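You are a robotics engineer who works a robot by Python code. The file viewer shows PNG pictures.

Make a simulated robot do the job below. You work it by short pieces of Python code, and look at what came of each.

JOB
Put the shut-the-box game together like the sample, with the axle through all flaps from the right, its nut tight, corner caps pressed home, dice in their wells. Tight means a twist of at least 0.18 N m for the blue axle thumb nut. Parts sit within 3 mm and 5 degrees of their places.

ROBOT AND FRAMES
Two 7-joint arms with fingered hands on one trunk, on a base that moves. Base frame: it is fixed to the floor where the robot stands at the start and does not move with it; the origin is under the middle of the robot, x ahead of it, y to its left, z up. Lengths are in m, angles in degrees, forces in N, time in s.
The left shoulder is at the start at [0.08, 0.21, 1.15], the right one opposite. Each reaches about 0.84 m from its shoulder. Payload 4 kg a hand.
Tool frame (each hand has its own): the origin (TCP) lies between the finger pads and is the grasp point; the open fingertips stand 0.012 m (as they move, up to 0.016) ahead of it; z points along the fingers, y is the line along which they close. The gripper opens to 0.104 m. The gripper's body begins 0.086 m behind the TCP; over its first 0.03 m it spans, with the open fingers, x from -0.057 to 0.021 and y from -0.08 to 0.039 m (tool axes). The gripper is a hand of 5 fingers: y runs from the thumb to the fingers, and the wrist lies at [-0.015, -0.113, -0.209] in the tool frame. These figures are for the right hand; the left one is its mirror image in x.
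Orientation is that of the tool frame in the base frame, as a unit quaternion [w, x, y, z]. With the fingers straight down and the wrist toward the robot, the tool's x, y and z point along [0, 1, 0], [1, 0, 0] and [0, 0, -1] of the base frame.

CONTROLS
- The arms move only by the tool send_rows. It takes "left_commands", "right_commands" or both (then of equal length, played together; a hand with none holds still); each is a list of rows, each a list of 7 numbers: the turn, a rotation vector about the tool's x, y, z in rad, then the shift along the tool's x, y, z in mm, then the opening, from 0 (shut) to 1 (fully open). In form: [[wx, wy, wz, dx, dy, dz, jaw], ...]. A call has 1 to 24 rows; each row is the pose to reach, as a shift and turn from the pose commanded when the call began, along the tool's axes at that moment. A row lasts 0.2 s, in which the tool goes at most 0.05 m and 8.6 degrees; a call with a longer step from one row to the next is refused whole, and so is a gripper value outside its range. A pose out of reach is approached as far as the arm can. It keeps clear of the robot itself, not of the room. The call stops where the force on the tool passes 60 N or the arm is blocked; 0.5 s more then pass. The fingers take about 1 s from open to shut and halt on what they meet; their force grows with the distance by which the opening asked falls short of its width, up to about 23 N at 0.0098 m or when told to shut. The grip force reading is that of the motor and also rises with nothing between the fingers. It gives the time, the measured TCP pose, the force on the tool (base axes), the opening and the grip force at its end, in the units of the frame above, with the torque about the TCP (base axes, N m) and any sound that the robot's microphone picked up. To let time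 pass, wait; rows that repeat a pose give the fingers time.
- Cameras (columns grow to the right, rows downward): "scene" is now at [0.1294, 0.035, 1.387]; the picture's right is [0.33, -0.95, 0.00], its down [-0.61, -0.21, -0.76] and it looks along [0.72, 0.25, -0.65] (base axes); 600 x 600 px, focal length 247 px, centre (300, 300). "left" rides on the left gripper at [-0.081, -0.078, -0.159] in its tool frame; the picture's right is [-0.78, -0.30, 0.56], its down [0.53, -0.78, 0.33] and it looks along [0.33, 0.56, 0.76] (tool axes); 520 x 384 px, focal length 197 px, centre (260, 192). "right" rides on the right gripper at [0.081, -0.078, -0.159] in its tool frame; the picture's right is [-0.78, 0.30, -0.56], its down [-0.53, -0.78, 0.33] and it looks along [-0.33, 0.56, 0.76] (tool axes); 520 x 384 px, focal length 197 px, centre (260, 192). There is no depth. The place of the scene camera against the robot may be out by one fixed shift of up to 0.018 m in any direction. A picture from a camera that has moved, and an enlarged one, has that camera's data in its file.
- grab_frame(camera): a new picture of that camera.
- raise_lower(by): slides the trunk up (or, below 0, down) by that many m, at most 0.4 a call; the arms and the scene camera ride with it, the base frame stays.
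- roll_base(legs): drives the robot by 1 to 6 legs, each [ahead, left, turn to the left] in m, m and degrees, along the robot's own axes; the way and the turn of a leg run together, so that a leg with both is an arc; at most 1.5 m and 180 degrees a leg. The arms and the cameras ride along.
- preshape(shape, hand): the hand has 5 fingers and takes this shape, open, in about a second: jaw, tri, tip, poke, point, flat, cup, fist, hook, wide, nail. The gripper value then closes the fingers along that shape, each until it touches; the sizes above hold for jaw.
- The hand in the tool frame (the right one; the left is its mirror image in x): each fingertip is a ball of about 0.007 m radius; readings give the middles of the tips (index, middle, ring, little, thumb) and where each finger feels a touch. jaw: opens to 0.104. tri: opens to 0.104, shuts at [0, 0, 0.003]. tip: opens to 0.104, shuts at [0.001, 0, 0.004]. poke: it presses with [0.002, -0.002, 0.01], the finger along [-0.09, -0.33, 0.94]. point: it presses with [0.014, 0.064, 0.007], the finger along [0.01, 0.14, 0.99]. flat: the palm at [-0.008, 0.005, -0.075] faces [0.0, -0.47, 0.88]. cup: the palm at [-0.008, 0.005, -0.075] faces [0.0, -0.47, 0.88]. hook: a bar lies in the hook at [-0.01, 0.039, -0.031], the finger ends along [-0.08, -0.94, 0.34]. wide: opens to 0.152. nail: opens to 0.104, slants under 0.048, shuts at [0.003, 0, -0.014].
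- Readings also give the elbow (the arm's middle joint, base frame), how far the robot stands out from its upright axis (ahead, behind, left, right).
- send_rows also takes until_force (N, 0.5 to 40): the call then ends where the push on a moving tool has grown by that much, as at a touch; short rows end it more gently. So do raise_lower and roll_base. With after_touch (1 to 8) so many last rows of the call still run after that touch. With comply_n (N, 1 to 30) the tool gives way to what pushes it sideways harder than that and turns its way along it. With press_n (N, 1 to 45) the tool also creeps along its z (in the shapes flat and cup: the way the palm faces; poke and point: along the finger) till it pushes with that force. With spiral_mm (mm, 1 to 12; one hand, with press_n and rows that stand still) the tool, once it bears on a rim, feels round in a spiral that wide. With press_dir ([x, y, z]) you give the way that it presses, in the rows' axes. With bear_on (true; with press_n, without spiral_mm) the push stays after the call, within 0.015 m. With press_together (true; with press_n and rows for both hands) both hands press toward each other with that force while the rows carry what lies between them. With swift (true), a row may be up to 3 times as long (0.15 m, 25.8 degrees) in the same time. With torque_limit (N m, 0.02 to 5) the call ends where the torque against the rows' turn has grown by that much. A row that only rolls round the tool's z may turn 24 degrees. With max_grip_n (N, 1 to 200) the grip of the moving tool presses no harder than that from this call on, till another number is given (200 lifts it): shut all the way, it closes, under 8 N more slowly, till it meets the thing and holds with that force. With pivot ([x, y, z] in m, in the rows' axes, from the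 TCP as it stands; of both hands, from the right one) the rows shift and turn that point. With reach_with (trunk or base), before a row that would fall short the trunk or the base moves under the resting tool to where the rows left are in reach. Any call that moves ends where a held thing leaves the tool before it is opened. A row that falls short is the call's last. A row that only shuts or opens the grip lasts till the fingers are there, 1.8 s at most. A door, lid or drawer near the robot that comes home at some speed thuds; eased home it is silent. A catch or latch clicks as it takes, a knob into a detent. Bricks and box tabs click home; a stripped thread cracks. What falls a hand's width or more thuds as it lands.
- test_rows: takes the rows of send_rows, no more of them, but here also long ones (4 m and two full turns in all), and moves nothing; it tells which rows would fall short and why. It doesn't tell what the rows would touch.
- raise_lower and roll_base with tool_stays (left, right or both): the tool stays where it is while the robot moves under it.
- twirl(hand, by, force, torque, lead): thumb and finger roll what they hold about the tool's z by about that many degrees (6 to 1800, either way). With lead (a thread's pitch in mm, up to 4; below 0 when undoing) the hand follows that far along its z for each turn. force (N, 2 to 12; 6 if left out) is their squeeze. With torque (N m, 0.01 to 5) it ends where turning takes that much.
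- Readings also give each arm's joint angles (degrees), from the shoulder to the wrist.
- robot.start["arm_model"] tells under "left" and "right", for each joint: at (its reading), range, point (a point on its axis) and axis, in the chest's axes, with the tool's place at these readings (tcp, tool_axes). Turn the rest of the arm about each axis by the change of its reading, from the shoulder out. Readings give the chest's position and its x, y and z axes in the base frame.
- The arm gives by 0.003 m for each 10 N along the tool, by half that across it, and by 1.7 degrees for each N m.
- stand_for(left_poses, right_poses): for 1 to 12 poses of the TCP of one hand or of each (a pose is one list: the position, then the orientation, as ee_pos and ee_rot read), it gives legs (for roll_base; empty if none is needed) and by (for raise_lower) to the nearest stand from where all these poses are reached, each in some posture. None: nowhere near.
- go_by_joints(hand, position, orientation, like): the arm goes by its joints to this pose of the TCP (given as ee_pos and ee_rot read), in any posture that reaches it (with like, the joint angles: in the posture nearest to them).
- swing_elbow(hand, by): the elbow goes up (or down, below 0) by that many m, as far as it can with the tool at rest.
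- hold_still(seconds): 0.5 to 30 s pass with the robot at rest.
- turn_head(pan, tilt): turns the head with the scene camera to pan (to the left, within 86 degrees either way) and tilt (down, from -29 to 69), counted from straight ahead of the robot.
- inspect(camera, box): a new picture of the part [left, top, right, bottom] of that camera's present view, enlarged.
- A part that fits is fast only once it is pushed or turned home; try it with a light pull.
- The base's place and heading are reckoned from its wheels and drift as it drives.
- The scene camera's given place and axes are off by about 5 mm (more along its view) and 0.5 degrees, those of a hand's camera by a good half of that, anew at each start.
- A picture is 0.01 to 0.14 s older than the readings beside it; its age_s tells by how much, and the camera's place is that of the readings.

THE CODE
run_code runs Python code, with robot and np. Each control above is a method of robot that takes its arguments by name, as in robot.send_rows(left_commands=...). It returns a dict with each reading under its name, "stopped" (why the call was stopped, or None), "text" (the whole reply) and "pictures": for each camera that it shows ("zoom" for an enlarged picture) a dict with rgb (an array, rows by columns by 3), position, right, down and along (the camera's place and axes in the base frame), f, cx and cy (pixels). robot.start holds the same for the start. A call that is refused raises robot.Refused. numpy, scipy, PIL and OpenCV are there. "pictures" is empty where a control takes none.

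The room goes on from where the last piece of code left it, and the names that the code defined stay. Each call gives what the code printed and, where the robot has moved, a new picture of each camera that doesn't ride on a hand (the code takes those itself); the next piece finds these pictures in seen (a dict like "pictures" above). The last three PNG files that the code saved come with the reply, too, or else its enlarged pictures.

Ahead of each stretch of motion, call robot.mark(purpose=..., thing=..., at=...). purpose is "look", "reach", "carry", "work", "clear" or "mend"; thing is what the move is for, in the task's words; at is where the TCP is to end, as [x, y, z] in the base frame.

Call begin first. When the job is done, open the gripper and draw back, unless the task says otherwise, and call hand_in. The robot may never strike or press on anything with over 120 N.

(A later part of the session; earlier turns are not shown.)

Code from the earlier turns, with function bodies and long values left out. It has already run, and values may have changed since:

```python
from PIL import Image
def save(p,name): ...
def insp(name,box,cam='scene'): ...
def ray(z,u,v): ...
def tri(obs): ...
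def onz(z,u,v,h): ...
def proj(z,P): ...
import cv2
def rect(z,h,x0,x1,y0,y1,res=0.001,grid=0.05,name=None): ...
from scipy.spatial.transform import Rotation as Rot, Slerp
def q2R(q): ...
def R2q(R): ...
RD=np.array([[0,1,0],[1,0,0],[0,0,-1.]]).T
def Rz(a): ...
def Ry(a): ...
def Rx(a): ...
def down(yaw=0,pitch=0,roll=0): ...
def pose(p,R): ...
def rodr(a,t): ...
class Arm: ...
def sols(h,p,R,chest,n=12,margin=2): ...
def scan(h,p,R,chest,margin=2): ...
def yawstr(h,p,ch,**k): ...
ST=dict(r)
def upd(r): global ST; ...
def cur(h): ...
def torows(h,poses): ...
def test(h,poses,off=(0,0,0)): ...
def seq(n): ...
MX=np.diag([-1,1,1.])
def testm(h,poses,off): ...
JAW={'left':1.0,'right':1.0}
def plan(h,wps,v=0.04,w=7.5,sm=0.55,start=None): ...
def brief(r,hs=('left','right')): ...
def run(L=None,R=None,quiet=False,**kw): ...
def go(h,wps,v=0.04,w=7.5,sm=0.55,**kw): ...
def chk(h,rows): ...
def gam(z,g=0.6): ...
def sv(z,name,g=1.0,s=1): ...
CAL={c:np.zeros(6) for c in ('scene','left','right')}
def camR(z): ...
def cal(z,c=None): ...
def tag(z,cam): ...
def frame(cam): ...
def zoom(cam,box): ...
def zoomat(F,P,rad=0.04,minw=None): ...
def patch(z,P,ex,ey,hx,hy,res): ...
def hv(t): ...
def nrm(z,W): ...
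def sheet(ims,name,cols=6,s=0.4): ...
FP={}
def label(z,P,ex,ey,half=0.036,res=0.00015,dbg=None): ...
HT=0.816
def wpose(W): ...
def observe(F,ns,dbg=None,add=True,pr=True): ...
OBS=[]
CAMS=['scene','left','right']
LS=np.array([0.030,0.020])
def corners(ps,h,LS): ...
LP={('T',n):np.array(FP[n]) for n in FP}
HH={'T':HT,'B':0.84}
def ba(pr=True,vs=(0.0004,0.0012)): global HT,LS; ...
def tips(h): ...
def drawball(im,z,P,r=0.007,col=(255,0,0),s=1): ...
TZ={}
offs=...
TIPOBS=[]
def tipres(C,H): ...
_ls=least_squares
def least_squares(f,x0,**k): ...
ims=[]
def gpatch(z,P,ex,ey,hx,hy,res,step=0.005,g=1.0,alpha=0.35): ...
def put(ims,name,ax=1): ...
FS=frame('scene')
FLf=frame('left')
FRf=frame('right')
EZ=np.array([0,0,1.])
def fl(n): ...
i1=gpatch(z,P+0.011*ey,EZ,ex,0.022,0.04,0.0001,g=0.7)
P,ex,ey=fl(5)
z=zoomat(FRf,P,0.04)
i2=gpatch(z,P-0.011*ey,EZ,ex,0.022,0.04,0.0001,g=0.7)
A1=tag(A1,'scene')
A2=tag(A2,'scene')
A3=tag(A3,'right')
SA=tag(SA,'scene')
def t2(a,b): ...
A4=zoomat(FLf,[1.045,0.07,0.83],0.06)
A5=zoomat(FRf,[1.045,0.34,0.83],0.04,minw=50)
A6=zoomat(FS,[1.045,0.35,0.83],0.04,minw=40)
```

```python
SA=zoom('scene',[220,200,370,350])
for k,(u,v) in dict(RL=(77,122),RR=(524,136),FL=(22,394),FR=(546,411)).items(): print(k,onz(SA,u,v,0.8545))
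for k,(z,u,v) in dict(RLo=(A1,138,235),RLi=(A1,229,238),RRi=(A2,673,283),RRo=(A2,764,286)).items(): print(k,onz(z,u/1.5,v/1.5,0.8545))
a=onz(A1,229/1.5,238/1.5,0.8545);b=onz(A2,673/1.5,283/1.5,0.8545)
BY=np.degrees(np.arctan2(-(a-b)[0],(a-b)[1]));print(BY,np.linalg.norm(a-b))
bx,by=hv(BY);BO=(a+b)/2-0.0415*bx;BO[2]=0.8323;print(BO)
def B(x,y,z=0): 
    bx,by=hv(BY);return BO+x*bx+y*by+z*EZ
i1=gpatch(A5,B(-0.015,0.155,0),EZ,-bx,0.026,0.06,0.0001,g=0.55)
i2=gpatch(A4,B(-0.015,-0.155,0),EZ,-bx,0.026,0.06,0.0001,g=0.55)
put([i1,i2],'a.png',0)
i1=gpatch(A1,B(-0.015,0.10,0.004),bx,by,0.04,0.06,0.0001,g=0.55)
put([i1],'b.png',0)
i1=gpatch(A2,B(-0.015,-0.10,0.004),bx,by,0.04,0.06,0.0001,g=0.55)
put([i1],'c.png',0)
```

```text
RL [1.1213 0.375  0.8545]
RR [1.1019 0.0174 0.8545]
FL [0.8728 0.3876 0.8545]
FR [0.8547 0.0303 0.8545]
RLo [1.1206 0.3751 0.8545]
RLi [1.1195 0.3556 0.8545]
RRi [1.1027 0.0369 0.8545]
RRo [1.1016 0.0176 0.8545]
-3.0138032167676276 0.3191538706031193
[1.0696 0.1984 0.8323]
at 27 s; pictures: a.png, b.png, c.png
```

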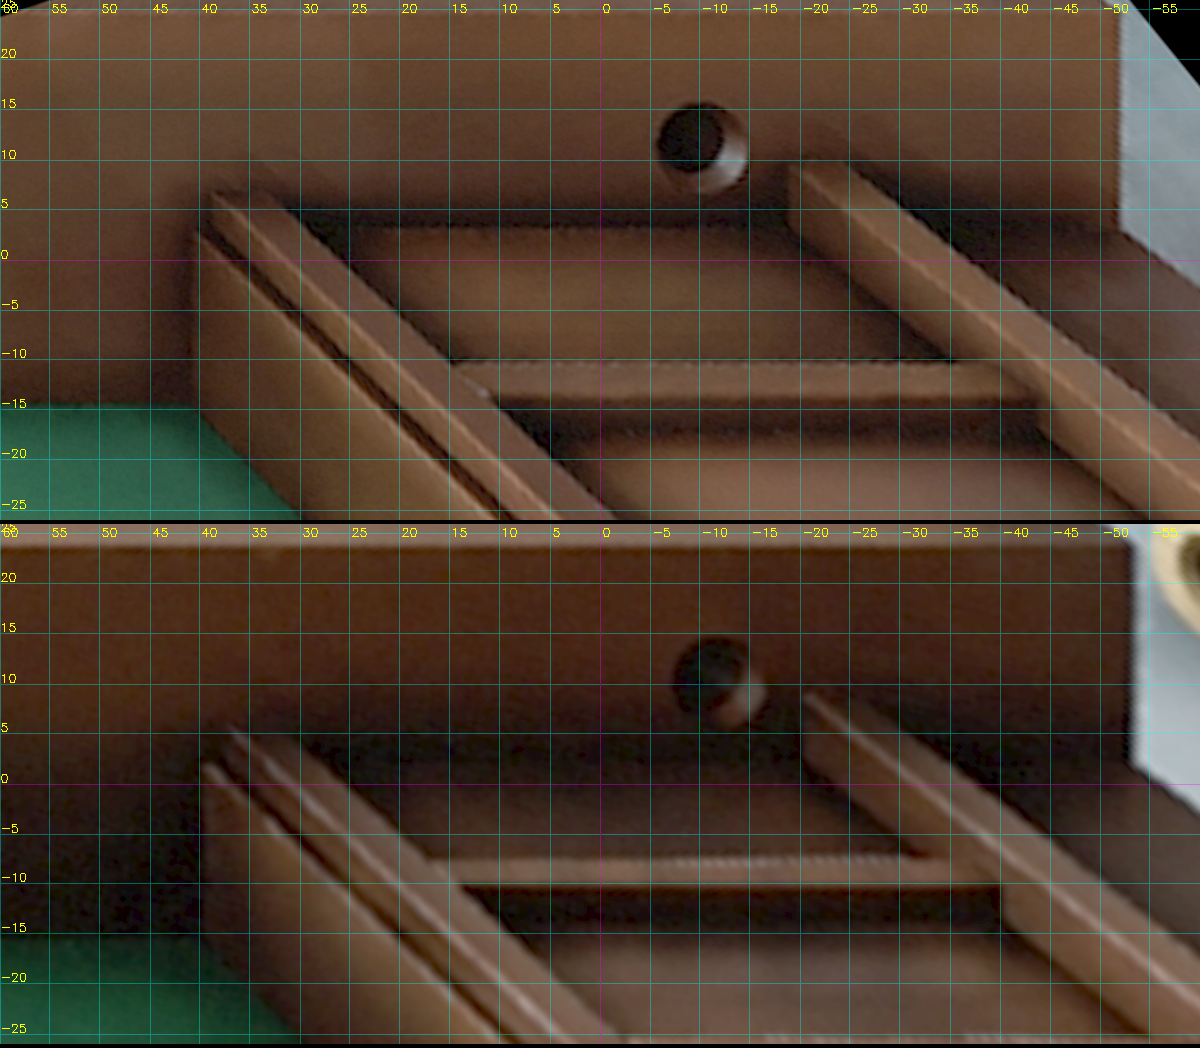

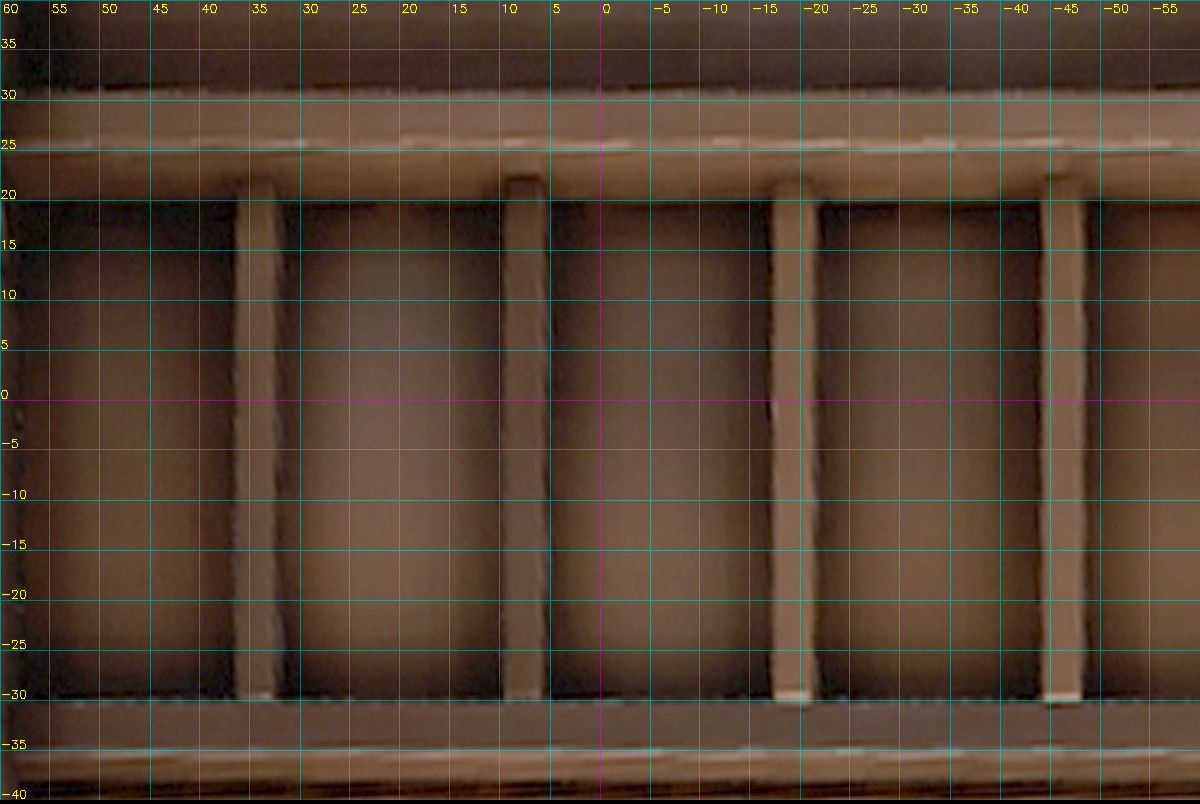

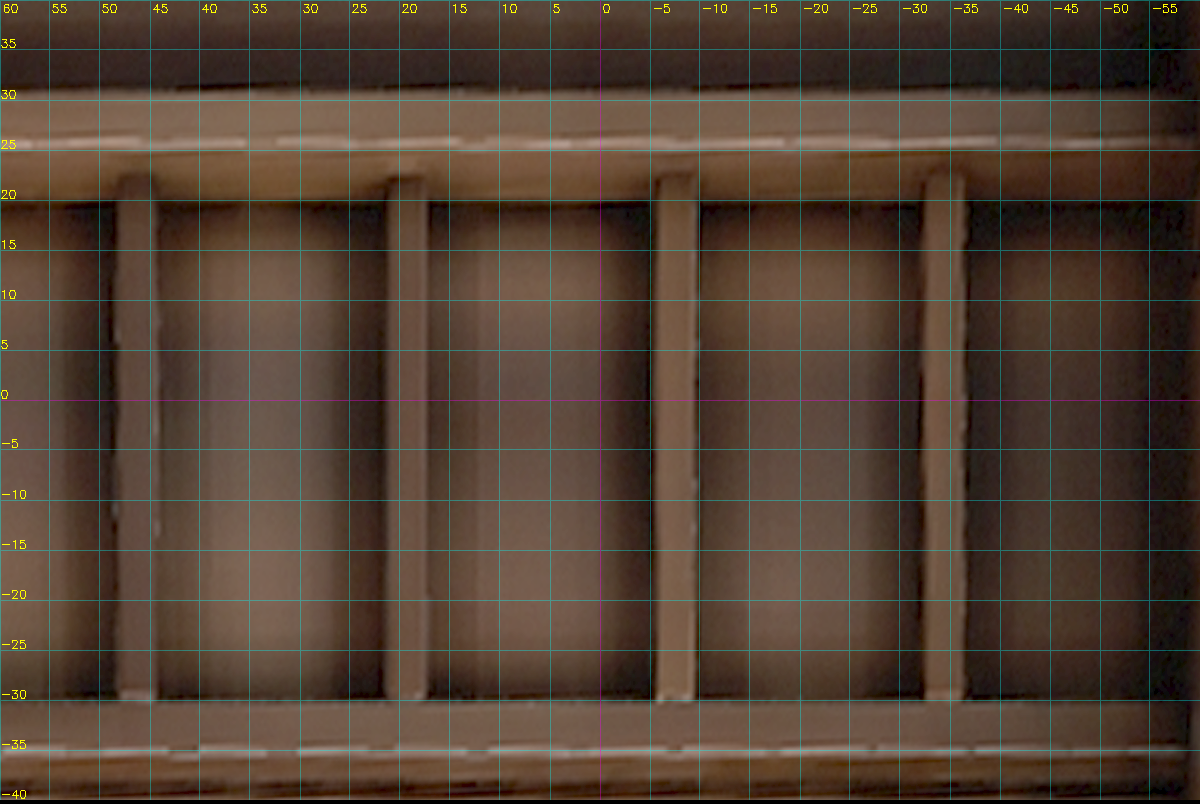

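```python
BO=B(-0.00085,0,0);PITCH=0.02687
def sloty(n): return (6.5-n)*PITCH
def fcen(n): return np.r_[FP[n][:2],0]+0.006*hv(FP[n][2])[0]
n=11;c=fcen(n);tp=c+[0,0,HT+0.03]
rows=plan('right',[(c+[0.01,-0.01,HT+0.07],down(FP[n][2]),0.62),(tp,down(FP[n][2]),0.62,0.025)])
print(len(rows),chk('right',rows))
robot.mark(purpose='reach',thing='flap 11',at=list(c+[0,0,HT]))
r=run(R=rows);print(tp,ST['right_fingertips'])
FRf=frame('right');dbg=[];observe(FRf,list(FP),dbg);sv(FRf,'a.png',1,2)
```

```text
7 every row is in reach
right p [0.6841 0.0674 0.8484] yaw 53.5 z [ 0.003 -0.003 -1.   ] F [-0.2, 0.4, 0.4] T [-0.01, 0.01, 0.02] w 0.0652 g 0.1 q [94.1, 60.7, -143.1, 127.1, 30.8, -37.9, 2.8]
   None ['clock: 28.9', "right joints allow a turn about the tool's z of: [0.0, -30.0]"]
[0.6864 0.0671 0.8483] [[0.0001, 0.0391, 0.0028], [-0.009, -0.0042, -0.0472], [-0.0251, -0.0072, -0.056], [-0.0362, -0.0072, -0.0618], [0.0002, -0.0398, 0.0033]]
right 6 d [ 0.49 -0.59 -0.02] len 29.8 wid 19.9 e 0.12 
right 5 d [ 0.15 -0.26 -0.16] len 29.8 wid 19.9 e 0.22 
right 10 d [-0.11  0.1  -0.01] len 29.8 wid 19.9 e 0.24 
right 11 d [-0.27  0.66 -0.1 ] len 29.8 wid 19.8 e 0.15 
right 8 d [-0.37 -0.13 -1.57] len 29.9 wid 17.9 e 0.37 BAD
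right 1 d [-0.4  -0.06 -0.24] len 29.8 wid 19.9 e 0.91 
right 4 d [-0.18 -0.53 -0.06] len 29.8 wid 19.9 e 0.16 
right 3 d [ 0.1  -1.34 -0.18] len 29.9 wid 19.9 e 0.57 
right 9 d [-2.12  7.59 -0.11] len 31.4 wid 20.0 e 1.41 BAD
at 29 s; pictures: scene, a.png
```

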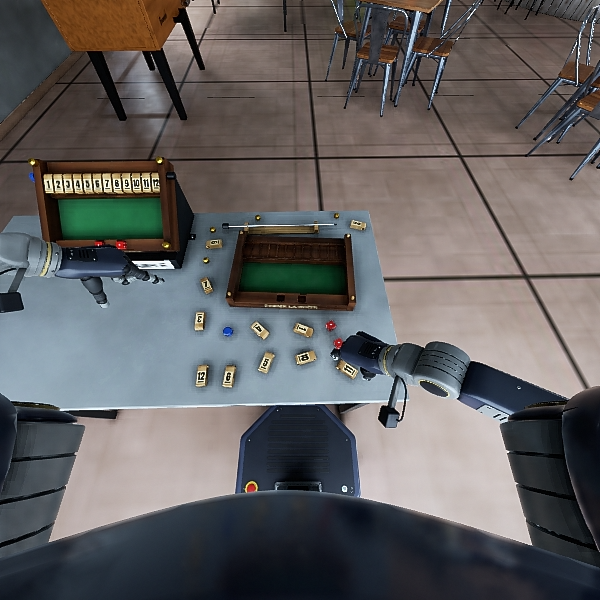

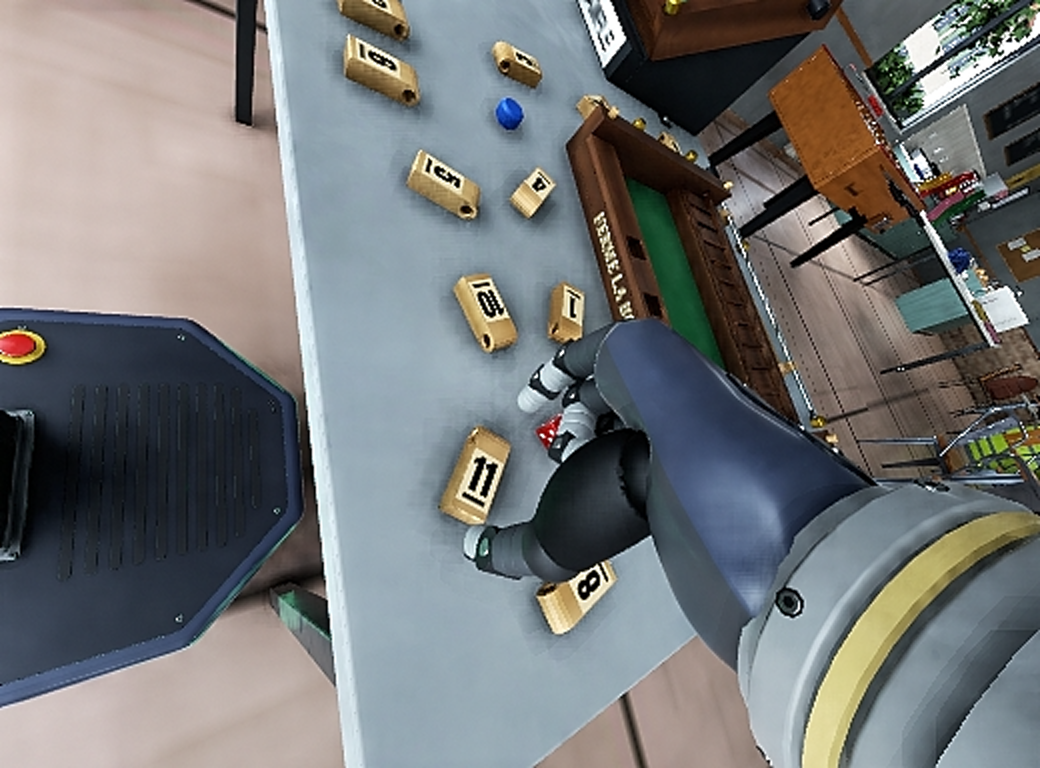

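```python
ba()
def fcen(n): return np.r_[FP[n][:2],0]+0.006*hv(FP[n][2])[0]
c=fcen(11);tp=c+[0,0,HT-0.0015]
r=go('right',[(tp,down(FP[11][2]),0.62,0.02)]);print(tp)
FRf=frame('right');observe(FRf,[11],add=False);z=zoomat(FRf,tp,0.05);sv(z,'a.png',1,2)
```

```text
scene [ 6.4 -8.7 10.7] [ 0.22  0.12 -0.12] sd [1.1 0.8 0.9] [0.07 0.09 0.08]
left [ 1.5 -1.1  1.9] [ 0.12 -0.06  0.17] sd [0.7 0.8 1. ] [0.08 0.08 0.09]
right [ 2.3 -2.2 -3.8] [-0.07 -0.04  0.16] sd [0.6 0.8 1. ] [0.07 0.06 0.08]
H {'T': np.float64(0.8179), 'B': np.float64(0.84)} sd [50.   1.1] LS [29.9787 19.9953] rms 0.33 views 4 view corr max mm/deg 0.38 0.056
right p [0.685  0.0685 0.8167] yaw 54.0 z [ 0.003  0.003 -1.   ] F [-0.9, -0.7, 1.4] T [0.02, -0.02, 0.0] w 0.0652 g 0.0 q [93.8, 58.3, -145.6, 121.1, 30.2, -33.4, 0.8]
   None ['clock: 30.4', "right joints allow a turn about the tool's z of: [0.0, -30.0]"]
[0.686  0.0672 0.8164]
right 11 d [1.4  0.52 0.  ] len 29.8 wid 19.9 e 0.12
at 30 s; pictures: scene, a.png
```

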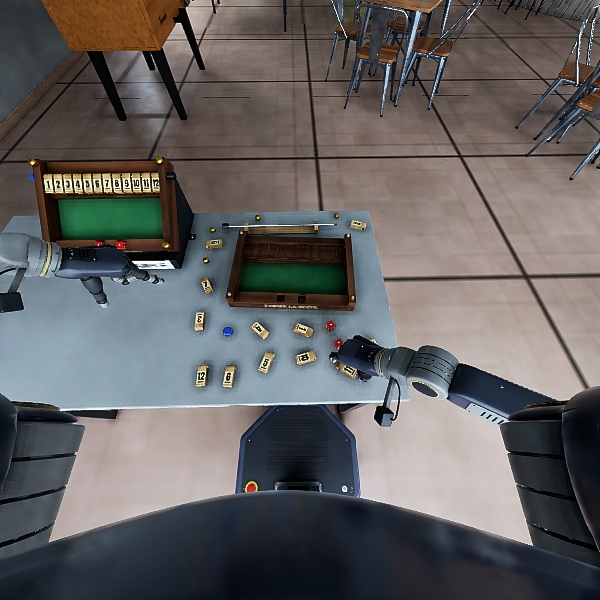

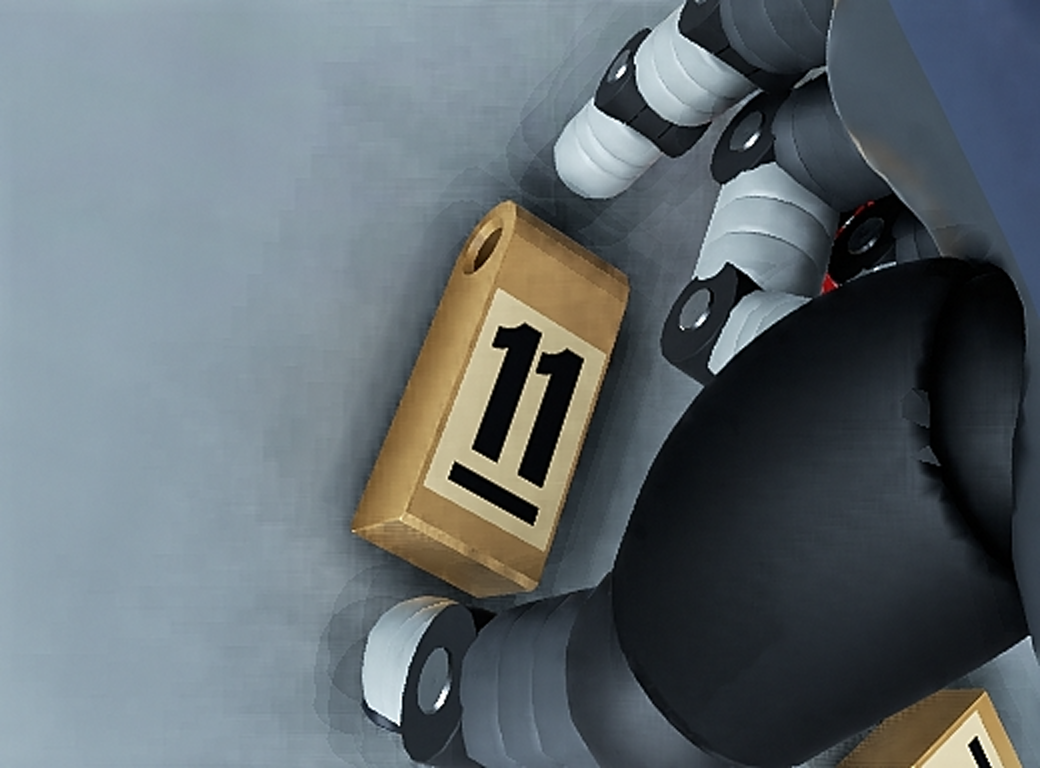

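```python
def meas(h): return np.array(ST[h+'_ee_pos']),q2R(ST[h+'_ee_rot'])
CMD={h:meas(h) for h in ('left','right')}
def cur(h): return CMD[h]
def tips(h):
    p,R=meas(h);return p+np.array(ST[h+'_fingertips'])@R.T
def rv(R): return np.degrees(Rot.from_matrix(R).as_rotvec())
def brief(r,hs=('left','right')):
    for h in hs:
        p,R=meas(h)
        print(h,'p',p,'err',((p-CMD[h][0])*1000).round(1),rv(R@CMD[h][1].T).round(2),'F',r.get(h+'_ft_force'),'T',r.get(h+'_wrist_torque'),'w',r.get(h+'_gripper_width'),'g',r.get(h+'_grasp_force'),'q',np.round(r.get(h+'_joint angles')).astype(int))
    ex=[l for l in r['text'].split('\n') if not any(l.startswith(k) for k in ('left_ee','right_ee','left_ft','right_ft','left_wrist','right_wrist','left_gr','right_gr','left_shape','right_shape','left_fingertips','right_fingertips','left_joint','right_joint','left_elbow','right_elbow','trunk travel','robot x','stands out','chest','head pan'))]
    print('  ',r['stopped'],ex)
def run(L=None,R=None,quiet=False,**kw):
    ps={h:list(x) for h,x in (('left',L),('right',R)) if x}
    n=max(len(x) for x in ps.values())
    for h in ps: ps[h]+= [ps[h][-1]]*(n-len(ps[h]))
    k=int(np.ceil(n/24));m=int(np.ceil(n/k))
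    for i in range(0,n,m):
        r=upd(robot.send_rows(**{h+'_commands':torows(h,x[i:i+m]) for h,x in ps.items()},**kw))
        bad=bool(r['stopped']) or 'short' in r['text']
        for h,x in ps.items():
            l=x[i:i+m][-1];JAW[h]=l[2];CMD[h]=(np.array(l[0]),l[1])
        if bad or 'press_n' in kw or 'comply_n' in kw:
            brief(r,tuple(ps));quiet=None
            for h in ps: CMD[h]=meas(h)
        if bad: break
    if quiet is False: brief(r,tuple(ps))
    return r
def camtool(F):
    """camera pose in the tool frame (calibrated)"""
    p,R=meas(F['cam']);return R.T@(F['position']-p),R.T@np.stack([F['right'],F['down'],F['along']],1)
print(camtool(FRf))
# belief: true TCP from the picture
CMD['right']=(np.array([0.6836,0.0680,0.8167]),down(54))
tp=fcen(11)+[0,0,HT-0.0015];R=down(FP[11][2])
robot.mark(purpose='reach',thing='flap 11',at=list(tp))
r=run(R=[(tp,R,0.58),(tp,R,0.58),(tp,R,0.3)],max_grip_n=10);print(ST['right_fingertips'])
FRf=frame('right');observe(FRf,list(FP),add=False);z=zoomat(FRf,tp,0.05);sv(z,'a.png',1,2)
FS=frame('scene');FLf=frame('left');observe(FS,[11,10,8],add=False)
```

```text
(array([ 0.0795, -0.0758, -0.1644]), array([[-0.779 , -0.5317, -0.3323],
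       [ 0.2944, -0.7782,  0.5548],
       [-0.5536,  0.3344,  0.7627]]))
right p [0.6891 0.0687 0.8161] err [ 3.1  1.5 -0.3] [ 0.44 -0.14  0.22] F [-0.4, -0.4, 3.5] T [0.03, -0.02, 0.01] w 0.0439 g 9.8 q [  93   58 -145  121   31  -34    1]
   None ['clock: 32.1', 'left_mean force: [-0.12, -0.16, 0.2]', 'right_mean force: [-0.05, -0.08, 0.97]', 'right_touch: [[0.0005, 0.0243, 0.0058], -, -, -, [0.0001, -0.0253, 0.0031]]', "right joints allow a turn about the tool's z of: [0.0, -30.0]"]
[[0.0002, 0.0284, 0.0043], [-0.0091, -0.004, -0.0544], [-0.0258, -0.0071, -0.0602], [-0.0355, -0.0084, -0.0668], [0.0, -0.032, 0.0031]]
right 6 d [-0.94 -1.58  0.13] len 29.8 wid 19.8 e 0.18 BAD
right 5 d [-1.11 -0.8   0.  ] len 29.7 wid 19.9 e 0.12 
right 10 d [-1.17 -0.08  0.06] len 29.8 wid 19.9 e 0.07 
right 11 d [0.98 2.22 0.91] len 29.3 wid 20.0 e 0.36 
right 8 d [-1.16  0.86 -0.02] len 29.9 wid 19.9 e 0.15 
right 1 d [-1.59 -0.12  0.08] len 29.7 wid 19.9 e 0.54 
right 4 d [-1.7  -0.96  0.01] len 29.8 wid 19.8 e 0.07 
right 3 d [-2.06 -2.52  0.03] len 29.8 wid 19.8 e 0.64 
scene 11 d [1.45 1.27 0.1 ] len 29.9 wid 20.0 e 0.25 
scene 10 d [-0.03 -0.15 -0.  ] len 30.0 wid 20.0 e 0.34
at 32 s; pictures: scene, a.png
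```

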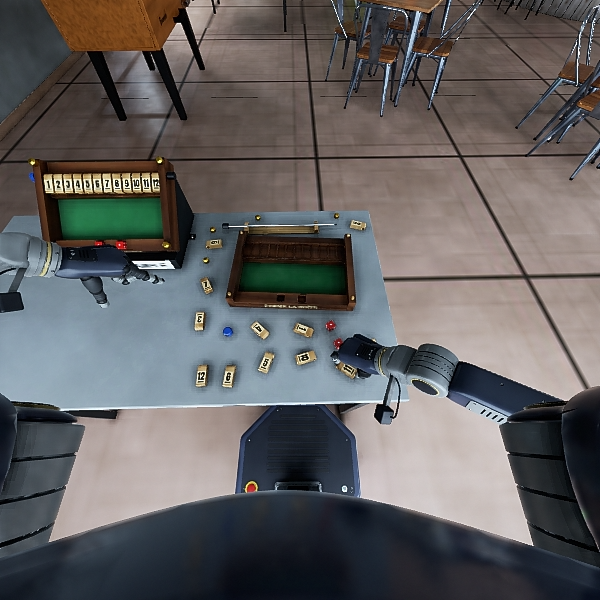

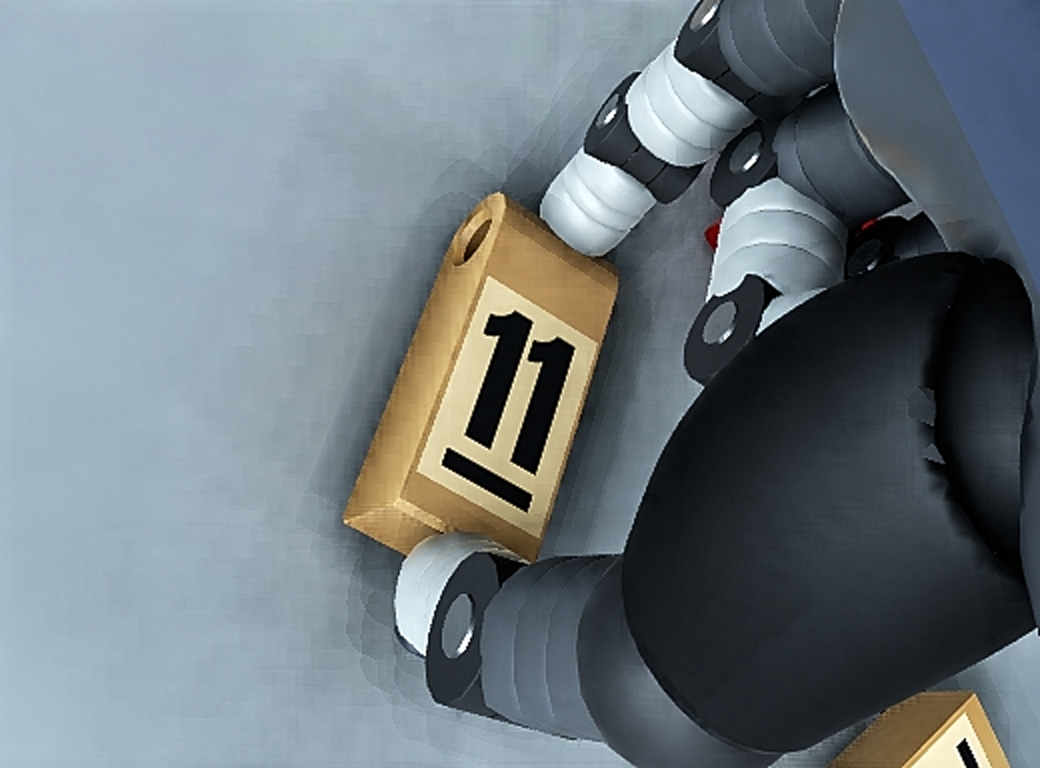

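```python
print(ST['clock'],ST['right_ee_pos'],ST['right_ee_rot'])
for i in range(3):
    r=robot.grab_frame(camera='right');print({k:v for k,v in r.items() if k not in('pictures','text')},r['pictures']['right']['position'],r['pictures']['right']['along'])
print(r['text'])
print(camtool(FRf))
t=robot.test_rows(right_commands=[[0,0,0,0,0,0,0.3]]);print(t['text']);print(tips('right'))
```

```text
32.1 [0.6891, 0.0687, 0.8161] [0.0, 0.309, 0.951, 0.004]
{'stopped': None, 'taken': ''} [0.5767 0.0527 0.9768] [ 0.599   0.2574 -0.7583]
{'stopped': None, 'taken': ''} [0.5767 0.0527 0.9768] [ 0.599   0.2574 -0.7583]
{'stopped': None, 'taken': ''} [0.5767 0.0527 0.9768] [ 0.599   0.2574 -0.7583]
taken
(array([ 0.0826, -0.0775, -0.166 ]), array([[-0.7775, -0.5321, -0.3353],
       [ 0.2945, -0.7791,  0.5534],
       [-0.5557,  0.3315,  0.7624]]))
every row is in reach
right fingertips at the last pose, as now bent (base frame): [[0.706, 0.09, 0.813], [0.694, 0.059, 0.871], [0.705, 0.047, 0.878], [0.714, 0.04, 0.884], [0.67, 0.042, 0.814]]
[[0.7056 0.0918 0.812 ]
 [0.694  0.0597 0.8704]
 [0.7057 0.0473 0.8762]
 [0.7127 0.0405 0.8827]
 [0.6703 0.0428 0.8128]]
at 32 s; pictures: scene
```

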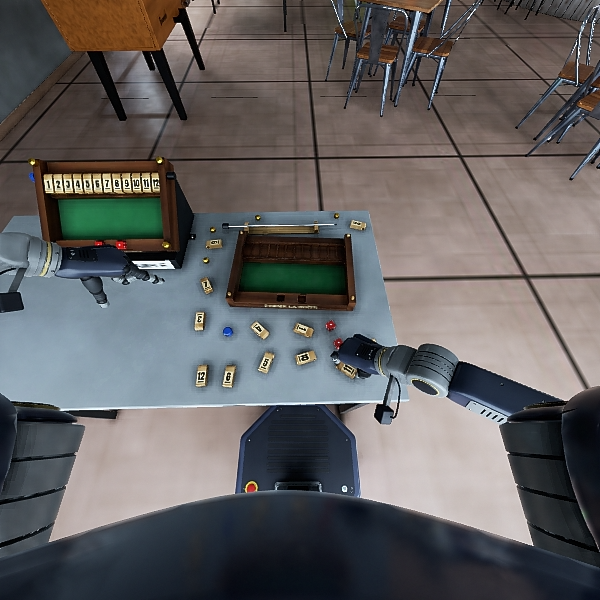

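```python
def orth(M_):
    U,_,V=np.linalg.svd(M_);return U@V
CT={'right':(np.array([0.081,-0.078,-0.159]),orth(np.array([[-0.777,0.296,-0.556],[-0.533,-0.778,0.331],[-0.335,0.555,0.762]]).T))}
CT['left']=(MX@CT['right'][0],MX@CT['right'][1]@MX)
def ct(h):
    p,R=CT[h];c=CAL[h];return p+R@c[:3],R@Rot.from_rotvec(c[3:]).as_matrix()
def setcam(z,p,R):
    z=dict(z);z['position']=np.array(p);z['right'],z['down'],z['along']=R[:,0],R[:,1],R[:,2];return z
def zR(z): return np.stack([z['right'],z['down'],z['along']],1)
def attool(z,pose):
    p,R=pose;cp,cR=ct(z['cam']);return setcam(z,p+R@cp,R@cR)
def toolof(z):
    cp,cR=ct(z['cam']);R=zR(z)@cR.T;return z['position']-R@cp,R
def edge_samples(z,segs,rad,step,ok=None,sigma=1.0):
    """segs: list of (A,B[,pol]) world; returns per sample (seg index,t,found pixel,normal,strength)"""
    if '_f' not in z or z.get('_s')!=sigma:
        z['_f']=cv2.GaussianBlur(255*(z['rgb'].astype(np.float32)/255)**0.6,(0,0),sigma);z['_s']=sigma
    f=z['_f'];H,W=f.shape[:2];out=[]
    for k,sg in enumerate(segs):
        A,Bq=sg[0],sg[1];n=max(2,int(np.linalg.norm(Bq-A)/step));ts=(np.arange(n)+0.5)/n
        P=A+ts[:,None]*(Bq-A)
        dep=(P-z['position'])@z['along']
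        if dep.min()<0.03: continue
        uv=proj(z,P);d=proj(z,Bq)-proj(z,A);d/=np.linalg.norm(d);nn=np.array([-d[1],d[0]])
        for t,c,dp,Pw in zip(ts,uv,dep,P):
            rp=max(2.0,rad*z['f']/dp)
            if not(rp+3<c[0]<W-rp-3 and rp+3<c[1]<H-rp-3): continue
            if ok is not None and not ok(z,Pw,c): continue
            s=np.arange(-rp-1,rp+1.01,0.5)
            q=c[None,None]+s[None,:,None]*nn+np.arange(-3,4)[:,None,None]*d-0.5
            v=cv2.remap(f,q[...,0].astype(np.float32),q[...,1].astype(np.float32),cv2.INTER_LINEAR).mean(0)
            g=np.linalg.norm(np.gradient(v,axis=0),axis=1)*2
            j=int(np.argmax((g*np.exp(-0.5*(s/(1.2*rp))**2))[1:-1]))+1
            if g[j]<1.5 or g[j]<g[j-1] or g[j]<g[j+1]: continue
            o=0.5*(g[j-1]-g[j+1])/(g[j-1]-2*g[j]+g[j+1]-1e-9)
            out.append((k,t,c+(s[j]+0.5*o)*nn,nn,g[j],dp/z['f']))
    return out
def fit(zs,model,x0,sig,rads=(0.002,0.001,0.0005),step=0.0015,ok=None,es=0.00015,extra=None,xp=None):
    """model(x,z)->segments in world"""
    x=np.array(x0,float);xp=x.copy() if xp is None else np.array(xp,float);sig=np.array(sig,float)
    for rad in rads:
        S=[]
        for z in zs:
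            sm=edge_samples(z,model(x,z),rad,step,ok)
            if sm: S.append((z,np.array([s[0] for s in sm]),np.array([s[1] for s in sm]),np.array([s[2] for s in sm]),np.array([s[3] for s in sm]),np.array([s[5] for s in sm]),x.copy()))
        def rs(y):
            out=[]
            for z,k,t,uv,nn,sc,xv in S:
                sg=model(y,z,xv);A=np.array([s[0] for s in sg])[k];Bq=np.array([s[1] for s in sg])[k]
                out.append(((proj(z,A+t[:,None]*(Bq-A))-uv)*nn).sum(1)*sc)
            return np.concatenate(out) if out else np.zeros(0)
        w=np.ones(len(rs(x)))
        for it in range(5):
            e=rs(x);c=max(es,rad*0.6/(it+1));w=1/(1+(e/c)**2)
            s=_ls(lambda y:np.r_[np.sqrt(w)*rs(y)/es*0.5,(y-xp)/sig,extra(y) if extra else []],x,x_scale=sig,max_nfev=4);x=s.x
    e=rs(x);sd=np.sqrt(np.diag(np.linalg.inv(s.jac.T@s.jac)))
    return x,dict(n=len(e),inl=int((np.abs(e)<0.0002).sum()),med=round(float(np.median(np.abs(e)))*1000,3) if len(e) else None,sd=sd)
def wire(z,segs,s=2,g=0.7,col=(0,255,255),im=None):
    if im is None: im=cv2.resize(gam(z,g),None,fx=s,fy=s,interpolation=cv2.INTER_CUBIC)
    for sg in segs:
        if min((sg[0]-z['position'])@z['along'],(sg[1]-z['position'])@z['along'])<0.03: continue
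        a,b=proj(z,sg[0])*s-0.5,proj(z,sg[1])*s-0.5
        cv2.line(im,tuple(int(v) for v in np.round(a*16)),tuple(int(v) for v in np.round(b*16)),col,1,cv2.LINE_AA,4)
    return im
# flap frame: origin = centre of the body, x to the hole end, z up
def flapsegs(p,R,cam,p_v=None,R_v=None):
    c=(R if R_v is None else R_v).T@(cam-(p if p_v is None else p_v));E=[]
    t=0.0081;L0,L1=-0.021,0.009
    E+=[((L0,0.01,t),(L1,0.01,t)),((L0,-0.01,t),(L1,-0.01,t)),((L0,-0.0095,t),(L0,0.0095,t)),((L1,-0.0095,t),(L1,0.0095,t))] if False else [((L0,-0.009,t),(L0,0.009,t)),((L1,-0.009,t),(L1,0.009,t))]
    E+=[((-0.0165+0.0003,-0.006,t),(-0.0165+0.0003,0.006,t)),((-0.0187,-0.006,t),(-0.0187,0.006,t))][:0]
    s=1 if c[1]>0 else -1
    E+=[((L0,0.01*s,t),(L1,0.01*s,t))][:0]
    E+=[((-0.024,-0.011*s,0.008),(0.017,-0.011*s,0.008)),((0.0095,0.011*s,0.008),(0.017,0.011*s,0.008))]
    if abs(c[1])>0.03:
        E+=[((-0.024,0.011*s,-0.008),(0.017,0.011*s,-0.008)),((-0.026,0.011*s,-0.0065),(-0.026,0.011*s,0.0065))]
        for r_,y_ in ((0.005,0.011),):
            a=np.radians(np.arange(0,361,30));pts=[(0.018+r_*np.cos(b),y_*s,r_*np.sin(b)) for b in a];E+=list(zip(pts[:-1],pts[1:]))
    if c[0]<-0.05: E+=[((-0.026,-0.01,-0.007),(-0.026,0.01,-0.007))]
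    return [(p+R@np.array(a),p+R@np.array(b)) for a,b in E]
def se(p,R,x): return p+x[:3],Rot.from_rotvec(x[3:6]).as_matrix()@R
def flapfit(z,p,R,sig=(0.002,0.002,0.001,0.05,0.05,0.05),zs=None):
    zs=[z] if zs is None else zs;lab=[]
    for z in zs:
        o=label(z,p+R@[-0.006,0,0.008],R[:,0],R[:,1])
        if o is not None and o[1]<1.5: lab.append((z,proj(z,o[0])))
    Lc=np.array([[-0.006+a*0.015,b*0.01,0.0081] for a,b in ((1,1),(1,-1),(-1,-1),(-1,1))])
    def ex(x):
        pp,RR=se(p,R,x)
        if not lab: return np.zeros(0)
        e=np.concatenate([((proj(z,pp+Lc@RR.T)-uv)*((pp-z['position'])@z['along'])/z['f']).ravel()/0.00006 for z,uv in lab])
        return e/(1+(e/3)**2)**0.25
    x0=_ls(lambda x:np.r_[ex(x),x/np.array(sig)],np.zeros(6),x_scale=np.array(sig)).x
    def model(x,z,xv=None):
        pv,Rv=se(p,R,x0);return flapsegs(*se(p,R,x),z['position'],pv,Rv)
    x,inf=fit(zs,model,x0,sig,rads=(0.0008,0.0005,0.0004),step=0.001,extra=ex,xp=np.zeros(6))
    inf['lab']=len(lab)
    return se(p,R,x),inf
# check on flaps that lie on the table
for n in (10,8):
    z=zoomat(FRf,fcen(n)+[0,0,HT-0.008],0.04);(p,R),inf=flapfit(z,fcen(n)+[0,0,HT-0.008],Rz(FP[n][2]),sig=(0.003,0.003,0.003,0.05,0.05,0.05))
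    print(n,(p-fcen(n)-[0,0,HT-0.008])*1000,rv(R@Rz(-FP[n][2])),inf)
n=11;z=zoomat(FRf,fcen(n)+[0,0,HT-0.008],0.04);(p,R),inf=flapfit(z,fcen(n)+[0,0,HT-0.008],Rz(FP[n][2]),sig=(0.003,0.003,0.003,0.05,0.05,0.05))
print(n,(p-fcen(n)-[0,0,HT-0.008])*1000,rv(Rz(-FP[n][2])@R),inf)
tp_,tR_=toolof(z);print('in tool',tR_.T@(p-tp_)*1000,rv(RD@tR_.T@R))
Image.fromarray(wire(z,flapsegs(p,R,z['position']))).save('a.png')
```

```text
10 [ 0.1245  1.0169 -1.5325] [ 0.1121 -0.2452  0.0221] {'n': 104, 'inl': 101, 'med': 0.085, 'sd': array([0.0002, 0.0002, 0.0003, 0.0032, 0.0038, 0.0026]), 'lab': 1}
8 [ 0.5401  0.2253 -1.8157] [-0.1222 -0.3366  0.0806] {'n': 141, 'inl': 104, 'med': 0.1, 'sd': array([0.0003, 0.0001, 0.0003, 0.0033, 0.003 , 0.0018]), 'lab': 1}
11 [ 1.7537  2.1284 -1.6522] [-0.3395  1.6106  0.1777] {'n': 145, 'inl': 110, 'med': 0.051, 'sd': array([0.0002, 0.0001, 0.0003, 0.0045, 0.0036, 0.0023]), 'lab': 1}
in tool [ 0.6172 -0.5771 10.0886] [-0.411   2.0478 -0.0906]
at 32 s; pictures: a.png
```

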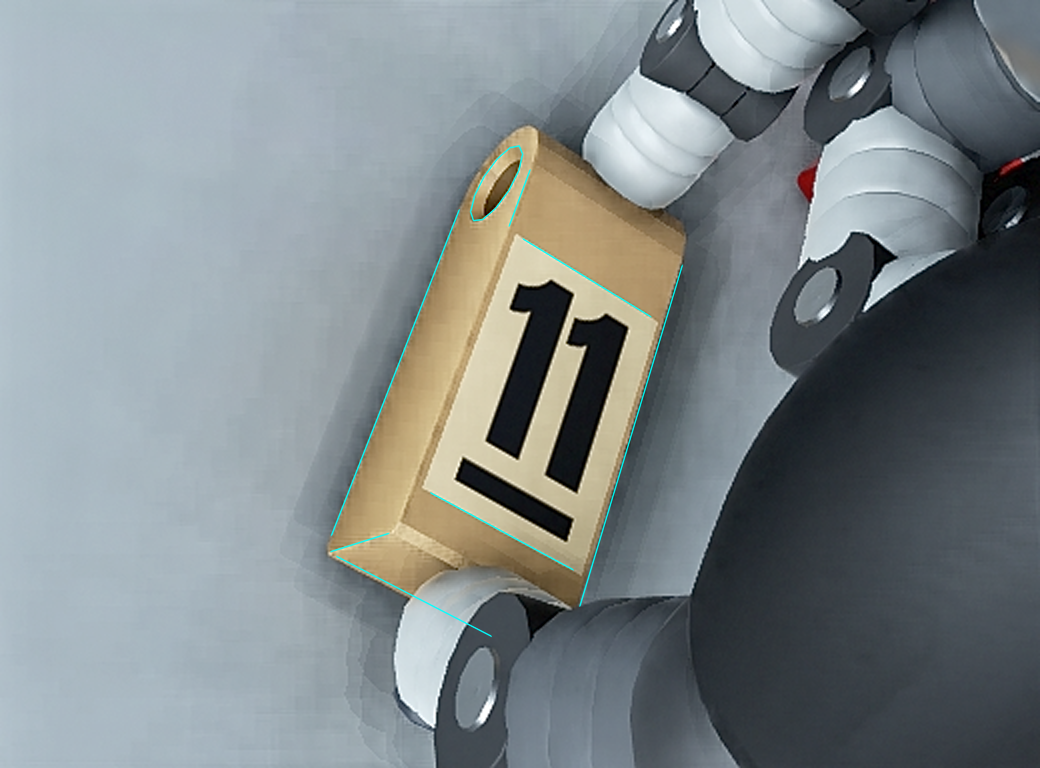

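```python
ONT=[n for n in FP if n!=11]
observe(FRf,ONT,pr=False)
ba(vs=(0.0008,0.002))
def locate(F,ns=None,add=True,pr=True):
    """true camera pose from the labels that lie still"""
    k=len(OBS);observe(F,ONT if ns is None else ns,pr=False);ob=OBS[k:]
    if not add: del OBS[k:]
    p,R=F['position'],zR(F)
    def rs(x):
        pp,RR=se(p,R,x);out=[]
        for o in ob:
            q=(corners(LP[o['id']],HH[o['id'][0]],LS)-pp)@RR;out.append(((q[:,:2]/q[:,2:]-o['xy'])/0.0005).ravel())
        return np.concatenate(out+[x/np.r_[[0.001]*3,[0.002]*3]])
    s=_ls(rs,np.zeros(6),x_scale=0.001,loss='huber',f_scale=2.5)
    if pr: print('locate',len(ob),(s.x[:3]*1000).round(1),np.degrees(s.x[3:]).round(2),'rms %.2f'%np.sqrt(np.mean(s.fun**2)))
    return setcam(F,*se(p,R,s.x))
cal(FRf);G=locate(FRf,add=False);tp_,tR_=toolof(G);print(tp_,rv(tR_@CMD['right'][1].T),CMD['right'][0])
def inhand(F,guess=None,name=None):
    tp_,tR_=toolof(F)
    g=guess or (np.array([0,0,0.008]),RD.T)
    p,R=tp_+tR_@g[0],tR_@g[1]
    z=setcam(zoomat(F,p,0.04),F['position'],zR(F))
    (p,R),inf=flapfit(z,p,R,sig=(0.003,0.003,0.002,0.08,0.08,0.08))
    o=(tR_.T@(p-tp_),tR_.T@R)
    print('in hand',(o[0]*1000).round(1),'roll,pitch,yaw',rv(RD@o[1]).round(2),{k:inf[k] for k in ('n','inl','med','lab')})
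    if name: Image.fromarray(wire(z,flapsegs(p,R,z['position']))).save(name)
    return o
IH=inhand(FRf)
# box pose again with the new calibration
for z in (A1,A2,SA): cal(z)
ZB=HT-0.016+0.030;ZW=ZB+0.022
a=onz(A1,229/1.5,238/1.5,ZW);b=onz(A2,673/1.5,283/1.5,ZW)
BY=np.degrees(np.arctan2(-(a-b)[0],(a-b)[1]));bx,by=hv(BY);BO=(a+b)/2-0.04235*bx;BO[2]=ZB;print(BY,np.linalg.norm(a-b),BO)
```

```text
scene [ 6.5 -8.8 10.7] [ 0.22  0.11 -0.13] sd [1.3 1.  1. ] [0.1  0.1  0.09]
left [ 1.6 -1.1  1.9] [ 0.13 -0.06  0.14] sd [0.8 0.9 1.2] [0.12 0.11 0.12]
right [ 2.5 -2.  -3.5] [-0.02 -0.06  0.15] sd [0.7 0.9 1.1] [0.09 0.08 0.1 ]
H {'T': np.float64(0.8175), 'B': np.float64(0.84)} sd [50.   1.3] LS [29.9883 19.9982] rms 0.31 views 5 view corr max mm/deg 0.76 0.087
locate 6 [ 0.2 -0.7  0.7] [0.03 0.   0.01] rms 0.24
[0.6888 0.0688 0.819 ] [ 0.4294 -0.1949  0.2773] [0.686  0.0672 0.8164]
in hand [ 0.5 -0.4 10.1] roll,pitch,yaw [-0.56  2.05 -0.08] {'n': 126, 'inl': 111, 'med': 0.038, 'lab': 1}
-3.0517108738490437 0.3198387578428886 [1.0698 0.1982 0.8315]
at 32 s; pictures: 281_zoom.png, 282_zoom.png, 283_zoom.png
```

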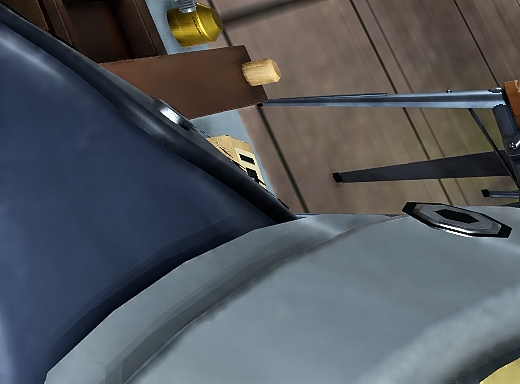

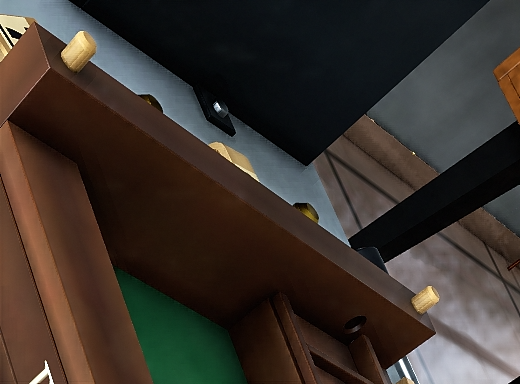

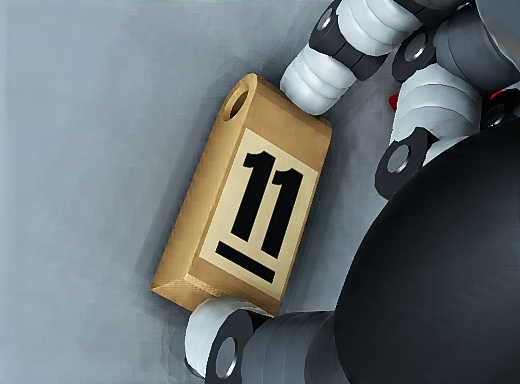

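```python
def slot(n,dz=0,pitch=0,dx=0,dy=0): return B(-0.018+dx,sloty(n)+dy,0.008+dz),Rz(BY)@Ry(pitch)
def tool4(fp,ih):
    R=fp[1]@ih[1].T;return fp[0]-R@ih[0],R
CMD['right']=(tp_,tR_)
p0,R0=CMD['right'];p1,R1=tool4(slot(11,0.010),IH)
rows=plan('right',[(p0+[0,0,0.04],R0,0.3,0.025),(p0+(p1-p0)*[0.2,0.2,0]+[0,0,0.085],down(45),0.3),(p1+[-0.03,0,0.05],R1,0.3),(p1+[0,0,0.022],R1,0.3,0.025),(p1,R1,0.3,0.015)])
print(len(rows),chk('right',rows))
robot.mark(purpose='carry',thing='flap 11',at=list(p1-[0,0,0.01]))
r=run(R=rows);print(ST.get('right_touch'))
FRf=frame('right');IH=inhand(FRf,IH);z=zoomat(FRf,p1,0.07);sv(z,'a.png',0.6,2)
FS=frame('scene');z=zoomat(FS,p1,0.05);sv(z,'b.png',0.6,1.5)
```

```text
15 every row is in reach
right p [0.6949 0.0675 0.8511] err [-350.5  -10.4   -8.5] [-0.85  1.59 56.51] F [0.4, 0.5, 1.0] T [-0.03, 0.02, -0.02] w 0.0284 g 0.0 q [  92   61 -139  126   35  -38    2]
   stopped in row 4 (right hand): the held thing left the tool; the commanded pose is now the measured one ['clock: 33.2', "right joints allow a turn about the tool's z of: [10.0, -30.0]", 'stopped in row 4 (right hand): the held thing left the tool; the commanded pose is now the measured one']
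None
in hand [ 0.3 -0.5 10.4] roll,pitch,yaw [-1.83  3.1  -0.71] {'n': 50, 'inl': 36, 'med': 0.11, 'lab': 0}
at 33 s; pictures: scene, a.png, b.png
```

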